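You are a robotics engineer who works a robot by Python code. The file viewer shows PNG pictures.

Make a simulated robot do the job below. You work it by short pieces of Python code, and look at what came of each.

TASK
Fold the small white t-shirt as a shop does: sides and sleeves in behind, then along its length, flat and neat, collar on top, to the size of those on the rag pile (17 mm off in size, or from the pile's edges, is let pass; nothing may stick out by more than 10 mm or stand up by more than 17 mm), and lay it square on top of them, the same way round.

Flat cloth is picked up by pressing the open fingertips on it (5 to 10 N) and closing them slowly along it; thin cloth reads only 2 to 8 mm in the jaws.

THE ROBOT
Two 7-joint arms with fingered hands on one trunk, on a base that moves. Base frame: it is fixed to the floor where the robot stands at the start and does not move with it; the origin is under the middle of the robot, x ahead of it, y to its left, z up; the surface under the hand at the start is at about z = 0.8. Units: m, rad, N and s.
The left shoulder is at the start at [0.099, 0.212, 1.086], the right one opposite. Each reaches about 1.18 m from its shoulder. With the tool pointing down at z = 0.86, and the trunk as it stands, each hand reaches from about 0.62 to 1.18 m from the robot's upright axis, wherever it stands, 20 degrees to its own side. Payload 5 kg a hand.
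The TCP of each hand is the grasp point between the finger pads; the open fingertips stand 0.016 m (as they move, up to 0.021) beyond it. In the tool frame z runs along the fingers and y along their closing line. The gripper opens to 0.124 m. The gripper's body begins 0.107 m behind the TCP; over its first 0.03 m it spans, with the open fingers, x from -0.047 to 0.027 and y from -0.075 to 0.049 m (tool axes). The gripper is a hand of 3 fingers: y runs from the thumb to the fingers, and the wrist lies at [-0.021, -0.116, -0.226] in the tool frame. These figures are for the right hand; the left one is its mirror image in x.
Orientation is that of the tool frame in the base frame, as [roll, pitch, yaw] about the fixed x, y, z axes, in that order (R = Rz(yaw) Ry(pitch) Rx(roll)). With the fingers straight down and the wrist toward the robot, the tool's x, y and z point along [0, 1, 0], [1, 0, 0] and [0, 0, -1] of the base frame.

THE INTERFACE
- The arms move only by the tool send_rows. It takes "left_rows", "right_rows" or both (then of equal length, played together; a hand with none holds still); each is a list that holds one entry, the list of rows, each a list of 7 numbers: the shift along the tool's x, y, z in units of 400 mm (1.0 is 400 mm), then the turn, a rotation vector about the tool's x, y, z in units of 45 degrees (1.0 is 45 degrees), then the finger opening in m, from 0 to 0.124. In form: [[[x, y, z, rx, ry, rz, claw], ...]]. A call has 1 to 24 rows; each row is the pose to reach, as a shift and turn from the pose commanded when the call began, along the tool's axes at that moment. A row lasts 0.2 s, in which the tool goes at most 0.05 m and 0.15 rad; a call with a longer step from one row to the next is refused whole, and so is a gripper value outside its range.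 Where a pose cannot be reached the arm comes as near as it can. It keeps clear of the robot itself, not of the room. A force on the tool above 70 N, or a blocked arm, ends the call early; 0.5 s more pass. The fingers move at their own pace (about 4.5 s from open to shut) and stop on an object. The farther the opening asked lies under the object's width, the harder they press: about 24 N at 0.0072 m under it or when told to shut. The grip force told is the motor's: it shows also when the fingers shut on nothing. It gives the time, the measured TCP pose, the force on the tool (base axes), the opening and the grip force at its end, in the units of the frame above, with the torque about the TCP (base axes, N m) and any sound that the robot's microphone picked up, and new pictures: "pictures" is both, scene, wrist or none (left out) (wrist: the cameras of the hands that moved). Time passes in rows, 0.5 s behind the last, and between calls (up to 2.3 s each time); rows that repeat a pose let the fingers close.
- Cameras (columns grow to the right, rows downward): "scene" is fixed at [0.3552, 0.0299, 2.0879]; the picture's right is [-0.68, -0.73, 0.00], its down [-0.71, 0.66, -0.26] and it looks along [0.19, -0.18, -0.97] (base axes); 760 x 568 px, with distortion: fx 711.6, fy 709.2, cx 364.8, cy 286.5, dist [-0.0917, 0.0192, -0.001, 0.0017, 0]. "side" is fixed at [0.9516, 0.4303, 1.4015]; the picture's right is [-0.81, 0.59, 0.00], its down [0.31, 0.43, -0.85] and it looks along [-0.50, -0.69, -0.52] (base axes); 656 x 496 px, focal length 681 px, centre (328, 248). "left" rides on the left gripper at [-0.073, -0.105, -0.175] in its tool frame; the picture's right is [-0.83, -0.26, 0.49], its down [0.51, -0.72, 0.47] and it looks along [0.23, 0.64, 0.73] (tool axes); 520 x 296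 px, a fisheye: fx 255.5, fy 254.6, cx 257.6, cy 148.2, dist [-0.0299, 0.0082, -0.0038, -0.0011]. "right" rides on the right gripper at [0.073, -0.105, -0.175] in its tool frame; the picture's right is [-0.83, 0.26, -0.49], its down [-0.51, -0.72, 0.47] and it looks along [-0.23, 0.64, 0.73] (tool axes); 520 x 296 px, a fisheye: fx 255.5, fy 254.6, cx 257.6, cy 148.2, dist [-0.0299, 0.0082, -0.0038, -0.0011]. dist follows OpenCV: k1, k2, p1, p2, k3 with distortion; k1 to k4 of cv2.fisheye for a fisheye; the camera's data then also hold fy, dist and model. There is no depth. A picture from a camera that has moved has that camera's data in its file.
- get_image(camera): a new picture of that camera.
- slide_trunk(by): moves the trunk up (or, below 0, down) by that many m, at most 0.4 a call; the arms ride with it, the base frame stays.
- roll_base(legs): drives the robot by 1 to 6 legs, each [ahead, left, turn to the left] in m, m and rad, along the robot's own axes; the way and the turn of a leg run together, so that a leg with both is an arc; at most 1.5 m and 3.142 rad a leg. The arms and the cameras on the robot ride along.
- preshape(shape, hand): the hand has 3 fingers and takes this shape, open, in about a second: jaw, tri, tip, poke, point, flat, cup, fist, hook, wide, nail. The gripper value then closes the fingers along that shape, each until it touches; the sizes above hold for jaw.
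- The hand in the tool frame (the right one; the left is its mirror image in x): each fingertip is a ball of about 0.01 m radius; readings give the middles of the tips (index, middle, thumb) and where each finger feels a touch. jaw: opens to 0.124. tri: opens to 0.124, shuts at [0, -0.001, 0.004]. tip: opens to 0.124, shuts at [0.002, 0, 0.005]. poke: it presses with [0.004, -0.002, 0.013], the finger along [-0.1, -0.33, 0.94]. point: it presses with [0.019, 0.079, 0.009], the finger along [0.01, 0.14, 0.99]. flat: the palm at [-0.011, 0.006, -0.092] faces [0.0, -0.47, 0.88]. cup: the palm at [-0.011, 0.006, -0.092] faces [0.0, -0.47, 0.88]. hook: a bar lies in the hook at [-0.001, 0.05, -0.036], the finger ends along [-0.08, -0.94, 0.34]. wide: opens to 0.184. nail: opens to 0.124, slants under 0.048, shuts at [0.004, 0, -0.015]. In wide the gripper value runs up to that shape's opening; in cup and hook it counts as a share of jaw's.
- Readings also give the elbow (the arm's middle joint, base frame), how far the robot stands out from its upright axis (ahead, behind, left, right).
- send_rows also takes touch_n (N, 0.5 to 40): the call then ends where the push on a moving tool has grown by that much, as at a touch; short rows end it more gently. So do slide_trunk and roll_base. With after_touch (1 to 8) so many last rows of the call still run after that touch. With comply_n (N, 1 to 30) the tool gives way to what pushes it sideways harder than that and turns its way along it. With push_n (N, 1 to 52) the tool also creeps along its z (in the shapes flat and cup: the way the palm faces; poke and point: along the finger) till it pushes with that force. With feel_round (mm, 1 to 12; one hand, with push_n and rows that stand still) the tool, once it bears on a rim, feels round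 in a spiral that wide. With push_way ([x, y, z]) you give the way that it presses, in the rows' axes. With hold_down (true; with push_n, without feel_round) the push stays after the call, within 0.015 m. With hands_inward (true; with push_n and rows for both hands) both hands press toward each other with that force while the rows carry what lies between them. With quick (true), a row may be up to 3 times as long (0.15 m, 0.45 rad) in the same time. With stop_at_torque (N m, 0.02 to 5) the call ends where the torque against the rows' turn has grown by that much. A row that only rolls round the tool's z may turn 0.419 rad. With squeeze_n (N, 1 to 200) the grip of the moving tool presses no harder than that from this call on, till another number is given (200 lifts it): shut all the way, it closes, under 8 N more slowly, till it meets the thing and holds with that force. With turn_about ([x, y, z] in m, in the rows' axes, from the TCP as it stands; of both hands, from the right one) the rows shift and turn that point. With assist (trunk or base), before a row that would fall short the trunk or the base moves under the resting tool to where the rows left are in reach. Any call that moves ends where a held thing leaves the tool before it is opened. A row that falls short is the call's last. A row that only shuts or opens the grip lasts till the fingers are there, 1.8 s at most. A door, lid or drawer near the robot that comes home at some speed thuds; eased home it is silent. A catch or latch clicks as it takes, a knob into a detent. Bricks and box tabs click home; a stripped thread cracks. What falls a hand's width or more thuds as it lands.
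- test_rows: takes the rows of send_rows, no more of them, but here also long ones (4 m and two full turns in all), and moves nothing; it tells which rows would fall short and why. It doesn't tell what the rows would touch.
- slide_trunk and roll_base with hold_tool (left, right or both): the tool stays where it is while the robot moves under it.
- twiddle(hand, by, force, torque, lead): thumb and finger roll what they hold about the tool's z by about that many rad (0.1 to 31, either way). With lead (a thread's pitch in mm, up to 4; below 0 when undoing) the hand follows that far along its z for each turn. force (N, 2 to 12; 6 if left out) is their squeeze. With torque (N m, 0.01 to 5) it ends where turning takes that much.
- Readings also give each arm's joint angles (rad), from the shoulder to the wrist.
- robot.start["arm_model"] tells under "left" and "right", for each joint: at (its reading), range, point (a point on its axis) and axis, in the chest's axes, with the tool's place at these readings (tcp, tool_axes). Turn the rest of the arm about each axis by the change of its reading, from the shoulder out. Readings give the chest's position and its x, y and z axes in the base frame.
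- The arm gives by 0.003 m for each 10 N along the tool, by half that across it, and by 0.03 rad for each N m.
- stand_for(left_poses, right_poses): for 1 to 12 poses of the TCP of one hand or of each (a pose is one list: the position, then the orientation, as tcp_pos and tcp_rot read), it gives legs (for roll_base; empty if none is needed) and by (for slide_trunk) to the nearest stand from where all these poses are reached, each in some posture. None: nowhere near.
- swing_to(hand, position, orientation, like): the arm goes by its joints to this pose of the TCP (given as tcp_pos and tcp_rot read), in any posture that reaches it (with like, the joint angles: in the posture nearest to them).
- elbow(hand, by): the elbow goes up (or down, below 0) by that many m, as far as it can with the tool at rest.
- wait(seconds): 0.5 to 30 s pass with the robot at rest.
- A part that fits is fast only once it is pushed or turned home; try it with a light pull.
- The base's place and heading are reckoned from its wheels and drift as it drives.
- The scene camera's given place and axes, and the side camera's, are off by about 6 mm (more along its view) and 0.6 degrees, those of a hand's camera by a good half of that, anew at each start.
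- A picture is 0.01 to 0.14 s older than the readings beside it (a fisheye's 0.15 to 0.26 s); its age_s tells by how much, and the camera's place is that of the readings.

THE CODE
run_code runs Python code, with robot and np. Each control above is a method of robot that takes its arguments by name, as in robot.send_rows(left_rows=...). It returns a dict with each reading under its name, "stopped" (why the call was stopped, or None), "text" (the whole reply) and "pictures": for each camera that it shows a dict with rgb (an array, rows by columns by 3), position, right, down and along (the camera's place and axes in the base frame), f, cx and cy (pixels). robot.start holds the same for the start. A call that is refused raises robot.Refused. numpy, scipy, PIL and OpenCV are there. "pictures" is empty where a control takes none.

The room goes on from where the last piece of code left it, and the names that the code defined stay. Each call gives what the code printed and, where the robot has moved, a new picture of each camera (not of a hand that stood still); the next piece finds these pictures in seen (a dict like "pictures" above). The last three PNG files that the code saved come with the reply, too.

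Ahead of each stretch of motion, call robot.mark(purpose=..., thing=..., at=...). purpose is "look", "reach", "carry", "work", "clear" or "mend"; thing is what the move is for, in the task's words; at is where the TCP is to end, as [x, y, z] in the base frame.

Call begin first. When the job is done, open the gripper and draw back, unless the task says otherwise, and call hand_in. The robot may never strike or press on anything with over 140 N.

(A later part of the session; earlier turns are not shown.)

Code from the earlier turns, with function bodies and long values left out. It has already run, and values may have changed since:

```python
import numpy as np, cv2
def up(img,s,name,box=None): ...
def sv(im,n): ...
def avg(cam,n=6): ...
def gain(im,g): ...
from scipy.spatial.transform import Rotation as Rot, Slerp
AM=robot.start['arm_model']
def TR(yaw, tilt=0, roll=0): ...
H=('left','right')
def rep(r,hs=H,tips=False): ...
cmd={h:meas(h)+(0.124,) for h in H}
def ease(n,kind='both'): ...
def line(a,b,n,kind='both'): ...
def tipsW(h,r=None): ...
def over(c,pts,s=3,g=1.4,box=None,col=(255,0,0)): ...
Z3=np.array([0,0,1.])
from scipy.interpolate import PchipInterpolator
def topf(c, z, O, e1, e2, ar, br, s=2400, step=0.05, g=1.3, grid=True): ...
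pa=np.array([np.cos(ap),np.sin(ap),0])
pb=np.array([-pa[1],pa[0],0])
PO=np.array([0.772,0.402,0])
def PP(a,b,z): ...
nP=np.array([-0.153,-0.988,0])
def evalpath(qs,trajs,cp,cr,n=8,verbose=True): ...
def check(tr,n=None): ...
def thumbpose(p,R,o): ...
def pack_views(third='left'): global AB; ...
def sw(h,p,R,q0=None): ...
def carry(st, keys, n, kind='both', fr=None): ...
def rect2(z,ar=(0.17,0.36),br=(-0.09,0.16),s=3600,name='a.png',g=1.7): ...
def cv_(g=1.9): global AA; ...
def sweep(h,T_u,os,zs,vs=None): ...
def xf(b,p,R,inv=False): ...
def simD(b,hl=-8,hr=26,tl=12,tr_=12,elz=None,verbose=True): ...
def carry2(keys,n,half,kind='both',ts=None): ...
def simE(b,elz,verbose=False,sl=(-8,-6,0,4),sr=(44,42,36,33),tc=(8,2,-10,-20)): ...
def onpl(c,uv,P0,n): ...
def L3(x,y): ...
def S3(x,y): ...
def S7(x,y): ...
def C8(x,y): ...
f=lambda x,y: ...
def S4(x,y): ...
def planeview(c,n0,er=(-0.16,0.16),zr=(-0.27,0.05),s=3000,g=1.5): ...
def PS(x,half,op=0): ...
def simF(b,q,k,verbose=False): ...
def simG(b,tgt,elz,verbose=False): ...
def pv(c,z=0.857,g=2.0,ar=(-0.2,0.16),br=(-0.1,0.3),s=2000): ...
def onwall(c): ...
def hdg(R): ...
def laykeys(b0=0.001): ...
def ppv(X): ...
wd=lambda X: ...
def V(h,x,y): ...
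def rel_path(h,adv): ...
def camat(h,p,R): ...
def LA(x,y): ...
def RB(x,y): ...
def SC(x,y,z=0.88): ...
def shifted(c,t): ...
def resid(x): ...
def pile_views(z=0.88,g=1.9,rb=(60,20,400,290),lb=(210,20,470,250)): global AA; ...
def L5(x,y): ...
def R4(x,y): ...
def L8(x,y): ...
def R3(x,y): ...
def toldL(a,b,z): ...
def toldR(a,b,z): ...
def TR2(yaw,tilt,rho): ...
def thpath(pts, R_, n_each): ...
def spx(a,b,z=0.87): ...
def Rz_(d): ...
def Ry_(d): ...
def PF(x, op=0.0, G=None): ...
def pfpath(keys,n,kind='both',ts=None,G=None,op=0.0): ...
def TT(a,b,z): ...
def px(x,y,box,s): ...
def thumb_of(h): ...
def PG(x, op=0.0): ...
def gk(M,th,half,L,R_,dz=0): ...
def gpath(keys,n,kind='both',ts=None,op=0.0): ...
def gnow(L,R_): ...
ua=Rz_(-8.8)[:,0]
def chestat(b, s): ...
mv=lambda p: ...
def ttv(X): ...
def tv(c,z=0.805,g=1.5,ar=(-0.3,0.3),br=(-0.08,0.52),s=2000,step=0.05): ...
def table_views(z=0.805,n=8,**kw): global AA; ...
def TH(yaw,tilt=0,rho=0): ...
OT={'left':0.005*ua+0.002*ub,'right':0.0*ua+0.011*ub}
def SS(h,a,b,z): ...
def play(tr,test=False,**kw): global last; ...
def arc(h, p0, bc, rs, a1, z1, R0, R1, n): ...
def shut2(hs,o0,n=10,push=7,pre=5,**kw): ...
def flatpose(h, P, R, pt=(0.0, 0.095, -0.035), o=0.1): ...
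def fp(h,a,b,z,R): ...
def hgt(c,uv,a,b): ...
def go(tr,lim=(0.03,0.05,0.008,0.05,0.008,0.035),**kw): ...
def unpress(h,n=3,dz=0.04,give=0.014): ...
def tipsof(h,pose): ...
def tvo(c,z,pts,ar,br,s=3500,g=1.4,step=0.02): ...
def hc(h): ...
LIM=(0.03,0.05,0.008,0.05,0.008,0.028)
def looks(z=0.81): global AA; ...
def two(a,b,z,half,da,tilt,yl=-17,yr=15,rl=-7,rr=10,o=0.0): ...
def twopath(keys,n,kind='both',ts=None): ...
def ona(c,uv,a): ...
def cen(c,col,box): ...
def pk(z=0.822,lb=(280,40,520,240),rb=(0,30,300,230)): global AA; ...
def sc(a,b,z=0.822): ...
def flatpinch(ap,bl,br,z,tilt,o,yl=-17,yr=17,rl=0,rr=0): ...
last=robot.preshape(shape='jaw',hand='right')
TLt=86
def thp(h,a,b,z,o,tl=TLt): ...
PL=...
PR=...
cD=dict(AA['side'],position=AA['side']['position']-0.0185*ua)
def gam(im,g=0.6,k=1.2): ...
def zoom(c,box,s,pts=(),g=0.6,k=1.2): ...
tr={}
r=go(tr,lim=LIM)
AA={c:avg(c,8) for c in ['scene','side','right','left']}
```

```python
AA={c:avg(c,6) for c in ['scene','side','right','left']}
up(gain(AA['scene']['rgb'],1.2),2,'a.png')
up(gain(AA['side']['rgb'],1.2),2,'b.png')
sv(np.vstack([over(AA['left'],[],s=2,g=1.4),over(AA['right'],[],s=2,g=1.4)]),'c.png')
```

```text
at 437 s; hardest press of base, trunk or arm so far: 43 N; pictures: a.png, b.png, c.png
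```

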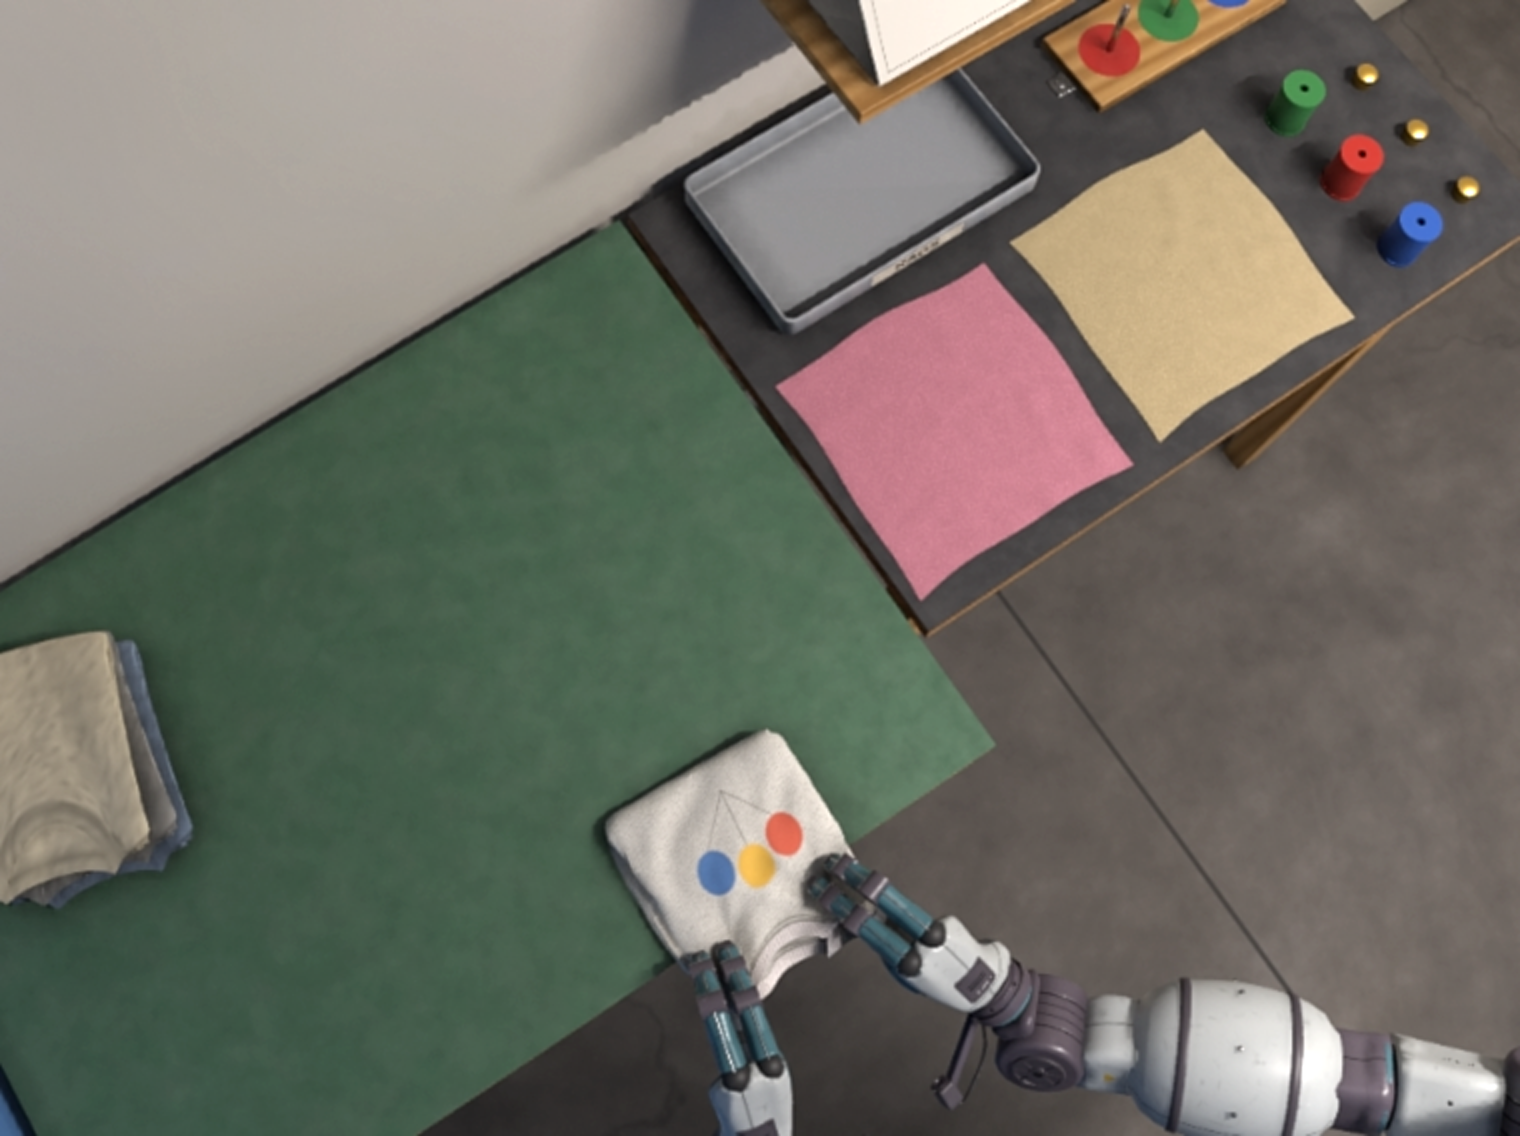

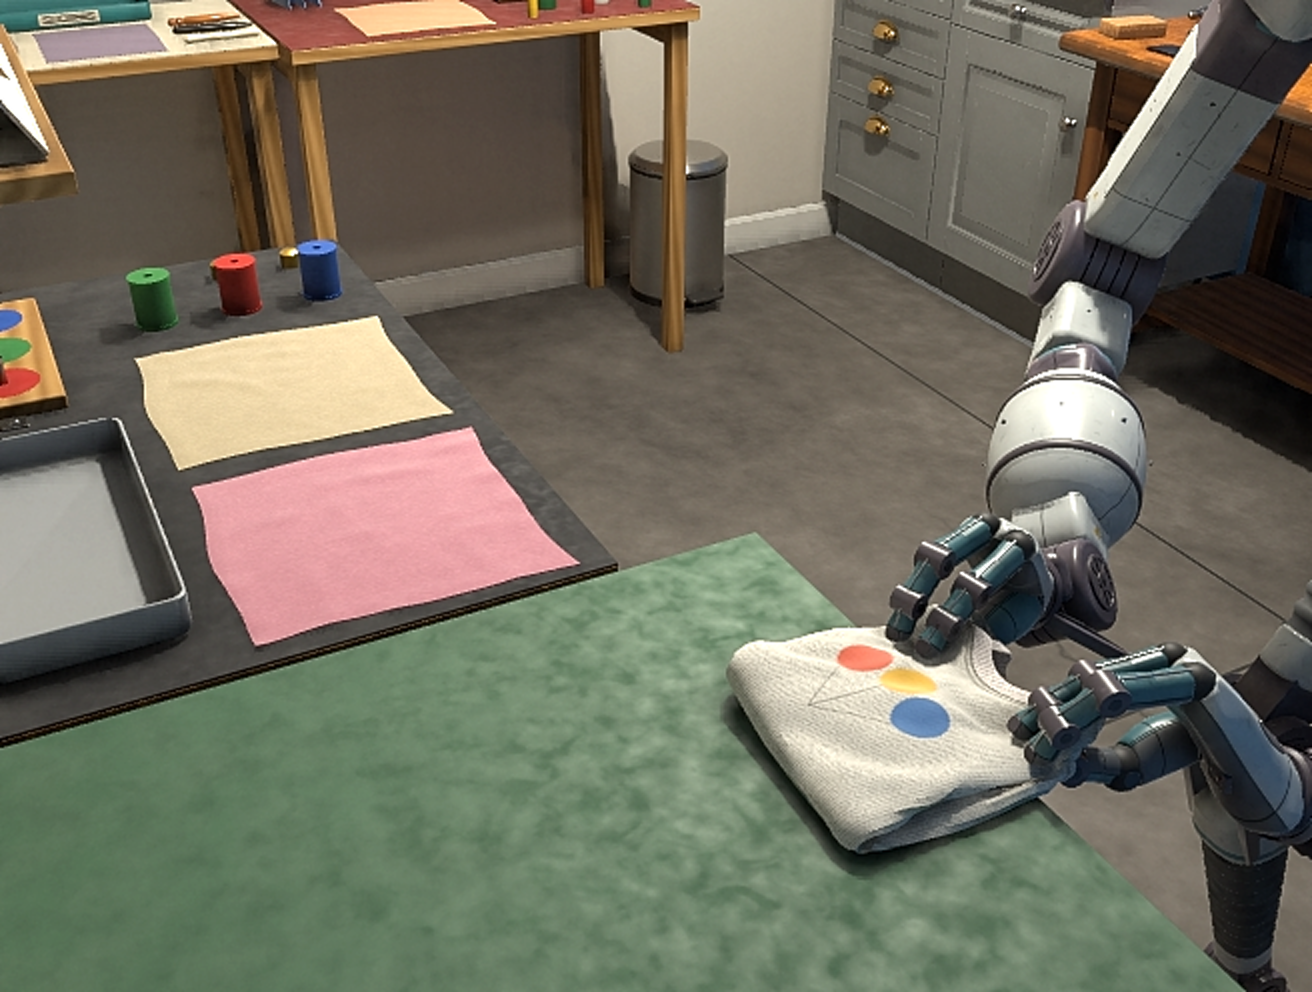

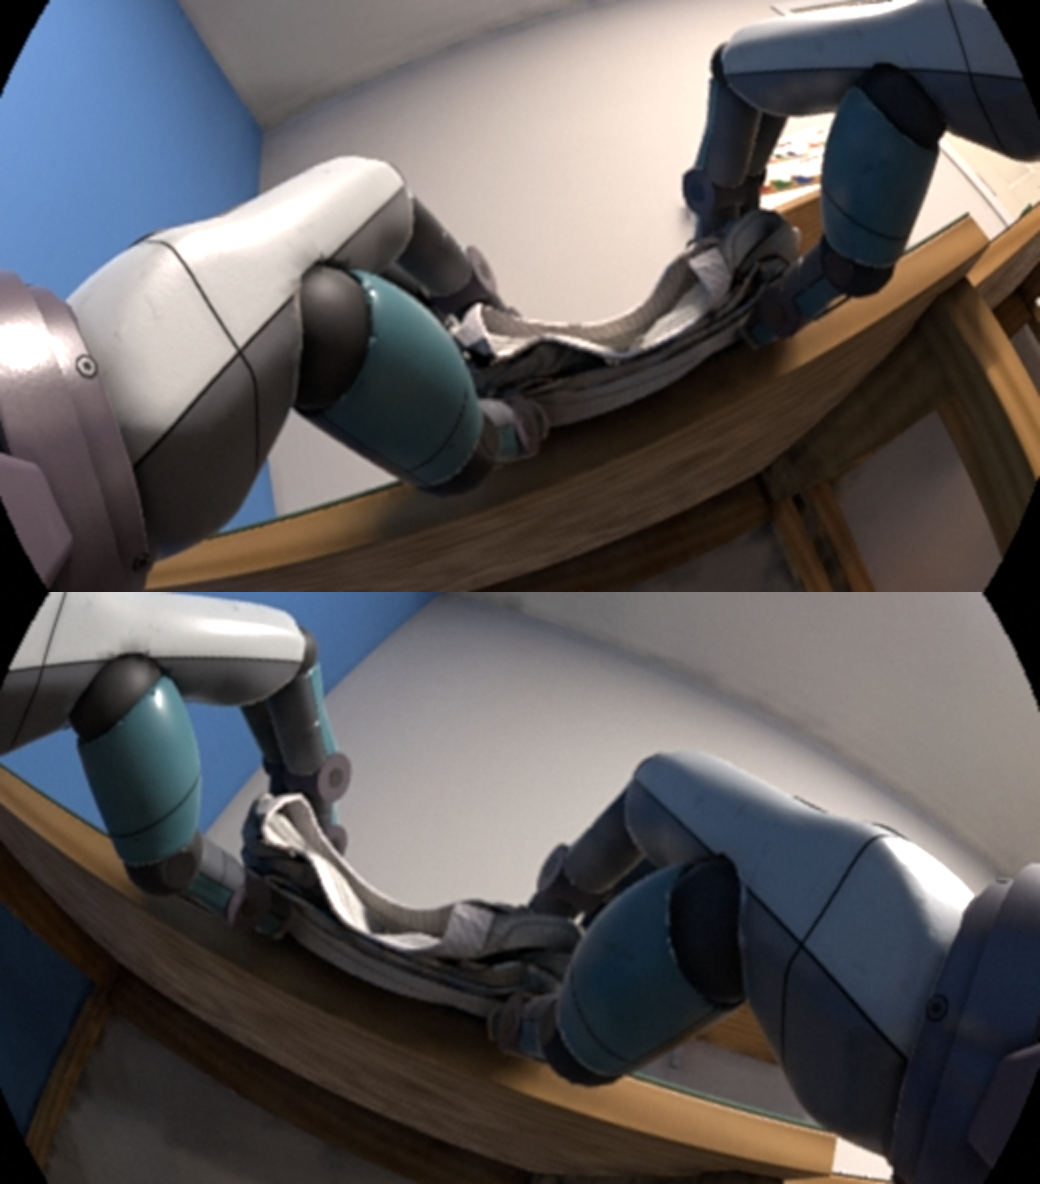

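```python
cS0=avg('scene',12)
sv(topf(cS0,0.857,PO,-pb,pa,(-0.15,0.15),(-0.05,0.29),s=3000,step=0.02,g=1.8),'a.png')
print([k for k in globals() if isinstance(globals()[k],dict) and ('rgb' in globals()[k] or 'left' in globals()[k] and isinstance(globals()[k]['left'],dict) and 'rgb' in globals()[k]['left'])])
for h in H: print(h,np.array(AM[h]['range']).round(2).tolist())
import os; print(sorted(os.listdir('.')))
```

```text
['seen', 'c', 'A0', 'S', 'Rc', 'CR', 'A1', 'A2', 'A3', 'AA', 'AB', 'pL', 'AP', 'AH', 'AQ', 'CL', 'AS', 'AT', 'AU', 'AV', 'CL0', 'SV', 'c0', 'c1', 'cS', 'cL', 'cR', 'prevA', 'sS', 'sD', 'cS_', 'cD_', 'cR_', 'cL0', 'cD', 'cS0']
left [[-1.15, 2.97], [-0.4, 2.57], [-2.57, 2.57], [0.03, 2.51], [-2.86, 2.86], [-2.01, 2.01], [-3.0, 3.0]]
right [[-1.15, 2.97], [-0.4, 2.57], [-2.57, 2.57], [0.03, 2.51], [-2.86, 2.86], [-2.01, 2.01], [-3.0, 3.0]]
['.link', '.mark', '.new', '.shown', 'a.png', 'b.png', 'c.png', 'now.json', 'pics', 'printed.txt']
at 437 s; hardest press of base, trunk or arm so far: 43 N; pictures: a.png
```

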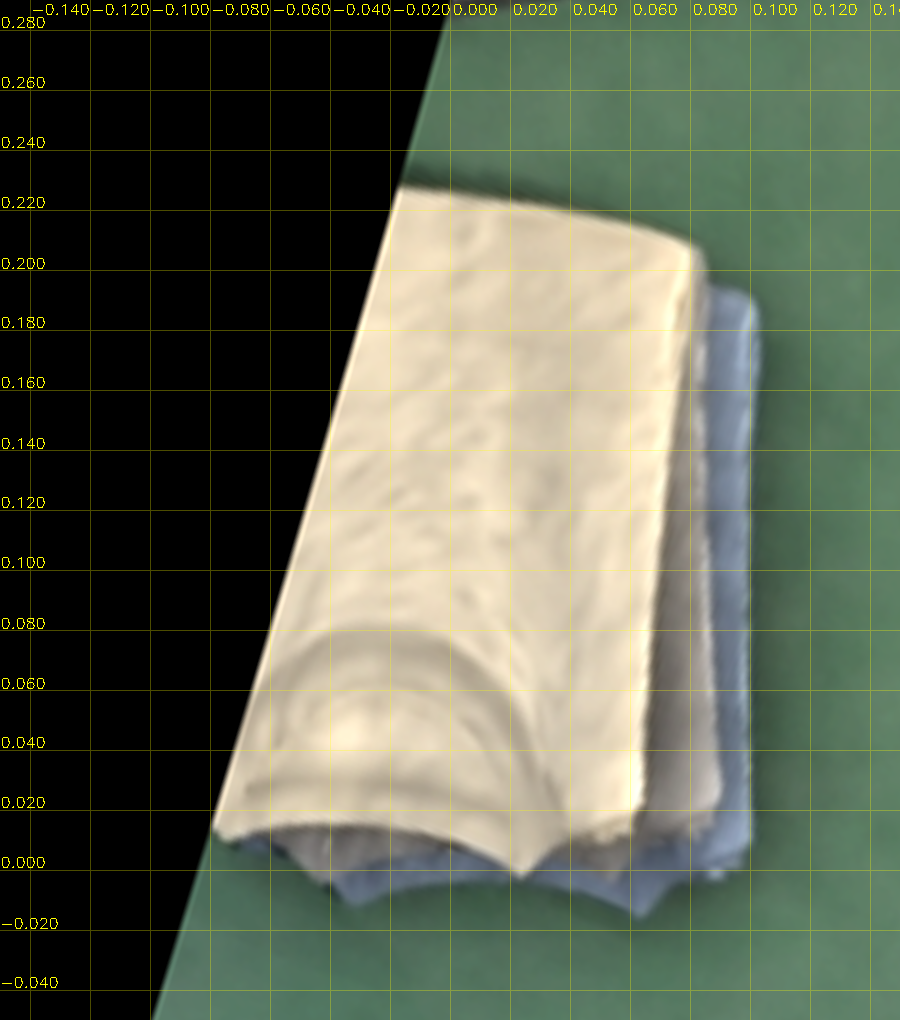

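```python
for h in H: print(h,ttv(cmd[h][0]+OT[h]),cmd[h][2])
def RB(yaw,tilt,roll):
    # flat pinch (tool y up) with heading yaw, then the shortest bend: pitch down by 90-tilt and roll (tool -y swings to the right for roll>0)
    F=TR(yaw,90); ax=Rz_(yaw)@np.array([-np.radians(roll),np.radians(90-tilt),0])
    return Rot.from_rotvec(ax).as_matrix()@F
print(np.round(RB(10,40,0)-TR(10,40),6).max())
def handsph(h,p,R):
    sg=1 if h=='right' else -1
    L=[(-0.021,-0.116,-0.226,0.062),(-0.018,-0.075,-0.175,0.045),(-0.01,-0.03,-0.135,0.04),(-0.005,0.02,-0.105,0.032),(-0.003,0.025,-0.04,0.025),(0.073,-0.105,-0.175,0.024),(0.035,-0.095,-0.175,0.012)]
    return np.array([p+R@np.array([sg*x,y,z]) for x,y,z,r in L]),np.array([l[3] for l in L])
pL_=PP(0.07,0.011+0.0575,0.875)
for tw in (0,8,15,22,30):
    for tilt in (25,40,55):
        row=[]
        for roll in (0,10,20,30,40):
            R=RB(-18.5-17+tw,tilt,roll); C,r_=handsph('left',pL_,R)
            row.append(((C-[0.71,0.585,0])@nP-r_).min())
        print(tw,tilt,np.round(row,3))
print(RB(0,40,20)@np.array([0,-0.116,-0.226]))
```

```text
left [-0.0166  0.0705  0.8068] 0.0
right [-0.0196 -0.0475  0.8068] 0.0
-0.0
0 25 [-0.054 -0.058 -0.061 -0.064 -0.067]
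0 40 [-0.069 -0.068 -0.066 -0.064 -0.063]
0 55 [-0.077 -0.07  -0.063 -0.057 -0.05 ]
8 25 [-0.029 -0.033 -0.037 -0.04  -0.043]
8 40 [-0.04  -0.038 -0.037 -0.035 -0.033]
8 55 [-0.045 -0.038 -0.031 -0.024 -0.017]
15 25 [-0.006 -0.01  -0.013 -0.017 -0.02 ]
15 40 [-0.013 -0.011 -0.009 -0.007 -0.006]
15 55 [-0.016 -0.009 -0.002  0.006  0.013]
22 25 [0.018 0.014 0.011 0.007 0.004]
22 40 [0.015 0.017 0.019 0.021 0.023]
22 55 [0.014 0.021 0.029 0.036 0.042]
30 25 [0.046 0.042 0.039 0.036 0.032]
30 40 [0.048 0.05  0.052 0.053 0.045]
30 55 [0.049 0.056 0.064 0.06  0.053]
[-0.2331 -0.0028  0.101 ]
at 437 s; hardest press of base, trunk or arm so far: 43 N; pictures: none, as the robot has not moved
```

```python
sv(tv(AA['scene'],0.825,ar=(-0.12,0.17),br=(-0.13,0.15),s=3500,step=0.02,g=1.15),'a.png')
up(gain(AA['side']['rgb'],1.2),6,'b.png',(350,280,570,450))
sv(np.vstack([over(AA['left'],[],s=6,g=1.9,box=(210,85,420,230)),over(AA['right'],[],s=6,g=1.9,box=(105,85,315,230))]),'c.png')
for h in H: print(h,ttv(thumb_of(h)+OT[h]),[ttv(x+OT[h]) for x in tipsW(h)])
th0={h:thumb_of(h) for h in H}
Y1={'left':12.5,'right':42.5}
tr={h:line(cmd[h],thumbpose(th0[h],TH(Y1[h],82,0),0.04),8) for h in H}
print(check(tr,4)); print(play(tr,test=True))
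```

```text
left [-0.015  0.07   0.797] [array([-0.0139,  0.0593,  0.8184]), array([-0.0082,  0.0825,  0.8178]), array([-0.0166,  0.067 ,  0.7966])]
right [-0.018 -0.047  0.797] [array([-0.0164, -0.0362,  0.817 ]), array([-0.0091, -0.0598,  0.8185]), array([-0.0172, -0.047 ,  0.7946])]
   Lpanel Lwall Ltab Rwall Rtab mutual mgL mgR errL errR
0 [ 0.316  0.693  0.114  0.684  0.095  0.043  0.322  0.276 -0.001 -0.002] [-0.29  0.24  0.83] [-0.2  -0.44  0.9 ]
1 [ 0.414  0.692  0.119  0.678  0.075  0.041  0.089  0.014 -0.002 -0.002] [-0.3   0.14  0.86] [-0.16 -0.48  0.93]
[ 0.3163  0.6922  0.1145  0.6777  0.0747  0.0406  0.0889  0.0138 -0.0018
 -0.0018]
every row is in reach
left fingertips at the last pose, as now bent (base frame): [[0.363, 0.031, 0.837], [0.36, 0.055, 0.838], [0.357, 0.038, 0.816]]
right fingertips at the last pose, as now bent (base frame): [[0.339, -0.072, 0.837], [0.352, -0.093, 0.839], [0.341, -0.083, 0.814]]
at 437 s; hardest press of base, trunk or arm so far: 43 N; pictures: scene, side, a.png, b.png, c.png
```

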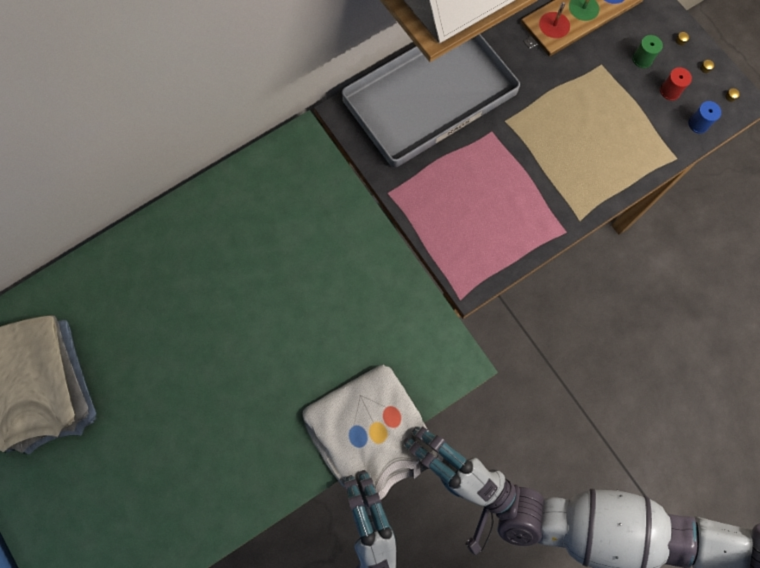

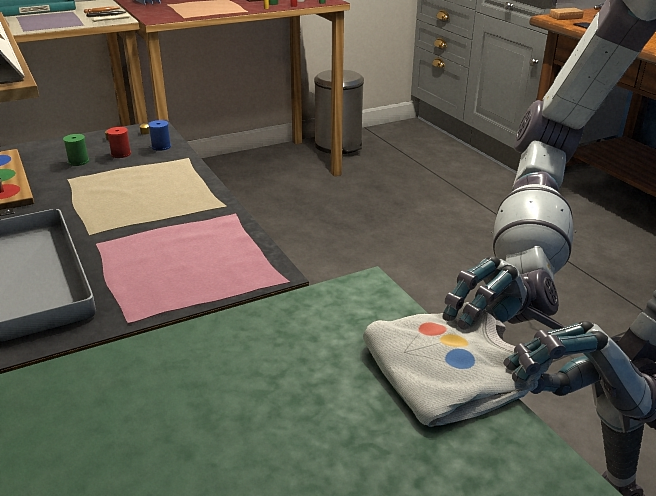

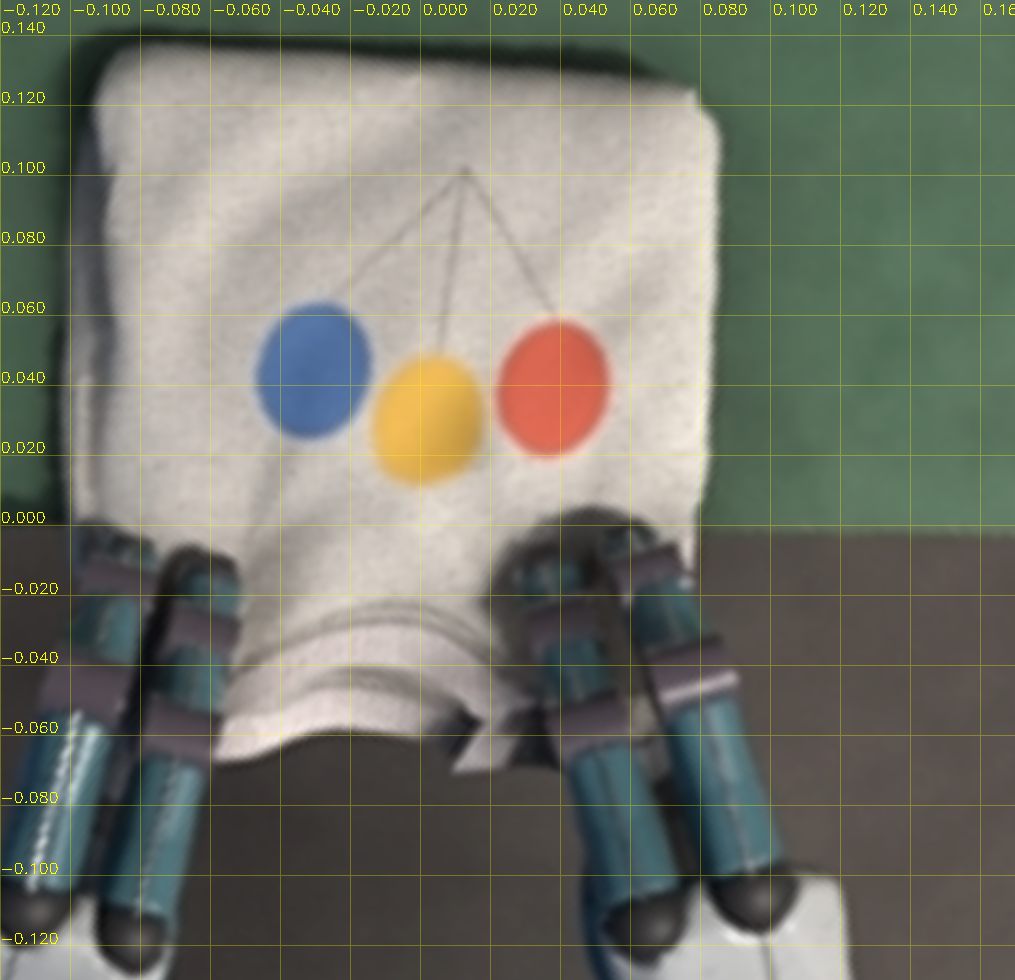

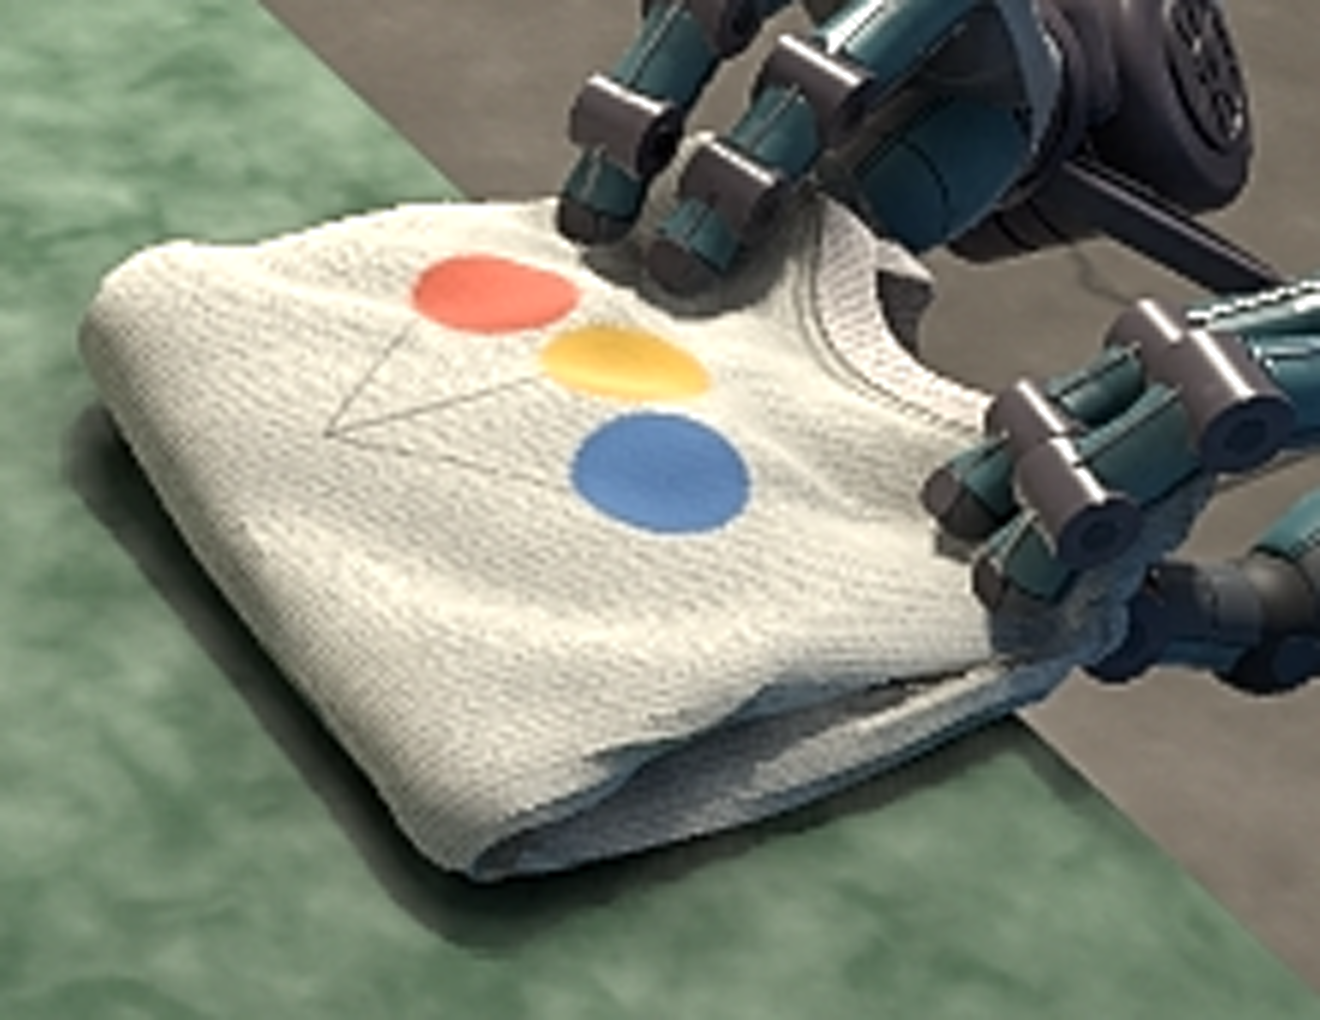

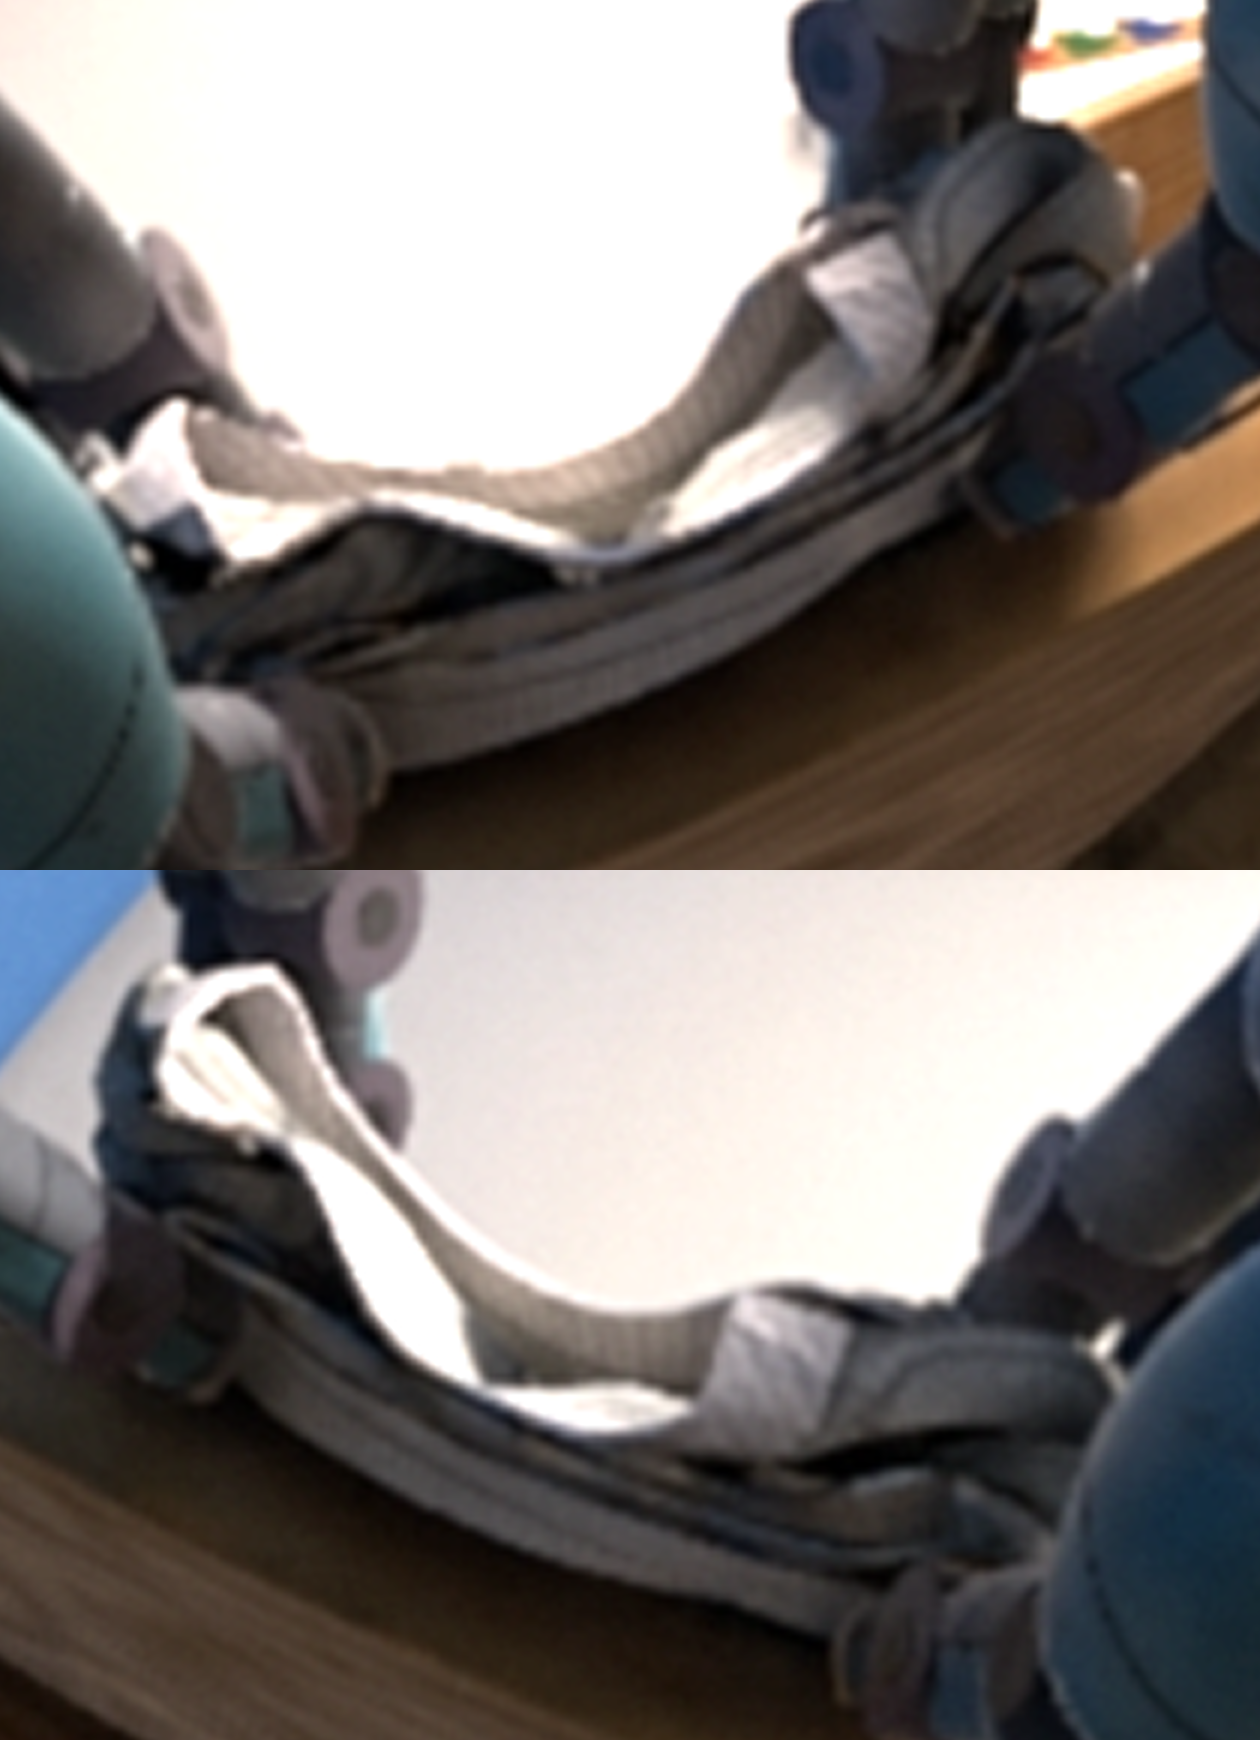

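```python
def GP(M,th,half,phi,yl,yr,op=0.0,dz=0.0):
    e=Rz_(th)[:,1]*half+Z3*dz/2; M=np.array(M,float); B=Rz_(th)@Ry_(phi)
    return {'left':(M+e,B@TR(yl,82),op),'right':(M-e,B@TR(yr,82),op)}
def GPpath(keys,n,kind='both',ts=None,op=0.0):
    Kk=np.array(keys,float); X=PchipInterpolator(np.linspace(0,1,len(Kk)) if ts is None else ts,Kk)(ease(n,kind))
    S_=[GP(x[:3],*x[3:8],op=op) for x in X]; return {h:[s[h] for s in S_] for h in H}
print(Ry_(30)@np.array([1,0,0]))
b0=np.array(last['robot x, y, heading']); cp0=np.array(last['chest position']); cr0=np.array(last['chest axes']).T
def moveb(b0,b1):
    Rr=Rz_(np.degrees(b1[2]-b0[2])); return Rr,np.array([b1[0],b1[1],0])-Rr@np.array([b0[0],b0[1],0])
def chain(yl,yr,b1,phi=35,aup=0.13,zup=1.06,verbose=True,thl=-19.0):
    q={h:last[h+'_joint angles'] for h in H}
    tr={h:line(cmd[h],thumbpose(th0[h],TH(y,82,0),0.0),8) for h,y in (('left',yl),('right',yr))}
    M0=(tr['left'][-1][0]+tr['right'][-1][0])/2
    k=lambda da,z,ph:list(M0*[1,1,0]+da*ua+z*Z3)+[-8.8,0.0578,ph,yl,yr]
    up_=GPpath([k(0,M0[2],0),k(0.016,0.885,17),k(0.075,0.95,33),k(aup,zup,45)],12)
    tr={h:tr[h]+up_[h] for h in H}
    q,r1=evalpath(q,tr,cp0,cr0,n=10,verbose=verbose)
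    Mu=np.array(k(aup,zup,45)[:3]); rr=[]
    for s in np.linspace(0,1,7)[1:]:
        Rr,t=moveb(b0,b0+(np.array(b1)-b0)*s)
        _,r=evalpath(q,{h:[(Rr@tr[h][-1][0]+t,Rr@tr[h][-1][1],0)] for h in H},Rr@cp0+t,Rr@cr0,verbose=False); rr.append(r[0])
    if verbose: print('drive',np.min(rr,0).round(3),'arrive',(Rr@Mu+t).round(3),ppv(Rr@Mu+t))
    th1=-8.8+np.degrees(b1[2]-b0[2])
    kk=lambda a,z,ph:list(PP(a,0.010+(a-0.11)*np.radians(-2.4),z))+[thl,0.0578,ph,yl,yr]
    p1=GPpath([list(Rr@Mu+t)+[th1,0.0578,45,yl,yr],kk(0.21,1.05,50)],10)
    p2=GPpath([kk(0.21,1.05,50),kk(0.2,1.0,50),kk(0.14,0.95,42),kk(0.07,0.885,phi),kk(0.01,0.885,phi)],20)
    tr={h:p1[h]+p2[h] for h in H}
    q,r2=evalpath(q,tr,Rr@cp0+t,Rr@cr0,n=5,verbose=verbose)
    if verbose: print({h:np.round(q[h],2) for h in H})
    return np.vstack([r1,rr,r2]).min(0)
print(chain(10,40,(0.1005,-0.0097,np.radians(21.9))))
```

```text
[ 0.866  0.    -0.5  ]
   Lpanel Lwall Ltab Rwall Rtab mutual mgL mgR errL errR
0 [ 0.315  0.688  0.115  0.676  0.08   0.03   0.088  0.05  -0.002 -0.001] [-0.32  0.14  0.86] [-0.18 -0.48  0.93]
1 [ 0.406  0.532  0.128  0.523  0.091  0.03   0.009  0.132 -0.023 -0.002] [0.   0.16 0.83] [-0.03 -0.58  1.12]
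drive [ 0.24   0.344  0.066  0.261  0.234  0.03   0.013  0.338 -0.    -0.   ] arrive [0.744 0.267 1.06 ] [ 0.0185 -0.1369  1.06  ]
   Lpanel Lwall Ltab Rwall Rtab mutual mgL mgR errL errR
0 [ 0.179  0.217  0.032  0.184  0.198 -0.051  0.011  0.349 -0.161 -0.002] [0.3  0.22 0.86] [ 0.63 -0.37  1.08]
1 [ 0.089  0.089  0.018  0.105  0.175 -0.084  0.011  0.52  -0.398 -0.002] [0.43 0.18 0.96] [ 0.65 -0.25  1.06]
2 [ 0.088  0.046  0.134  0.105  0.157 -0.084  0.011  0.738 -0.368 -0.   ] [0.54 0.22 1.15] [ 0.64 -0.25  1.04]
3 [-0.06   0.071  0.119  0.115  0.112 -0.064  0.     0.729 -0.332 -0.002] [0.5  0.37 1.14] [ 0.62 -0.23  1.  ]
4 [-0.1    0.182 -0.017  0.197  0.041  0.03   0.     0.632 -0.221 -0.001] [0.46 0.41 1.07] [ 0.58 -0.2   0.96]
5 [-0.135  0.261 -0.033  0.276  0.035  0.03   0.     0.562 -0.246 -0.   ] [0.44 0.43 1.06] [ 0.57 -0.18  0.94]
{'left': array([ 1.43,  0.19, -0.83,  0.04,  2.86, -0.86, -2.27]), 'right': array([ 1.13,  0.34, -1.39,  1.74, -0.81, -1.45,  1.96])}
[-0.1345  0.0459 -0.0333  0.105   0.0348 -0.0844  0.0002  0.0504 -0.3976
 -0.002 ]
at 437 s; hardest press of base, trunk or arm so far: 43 N; pictures: none, as the robot has not moved
```

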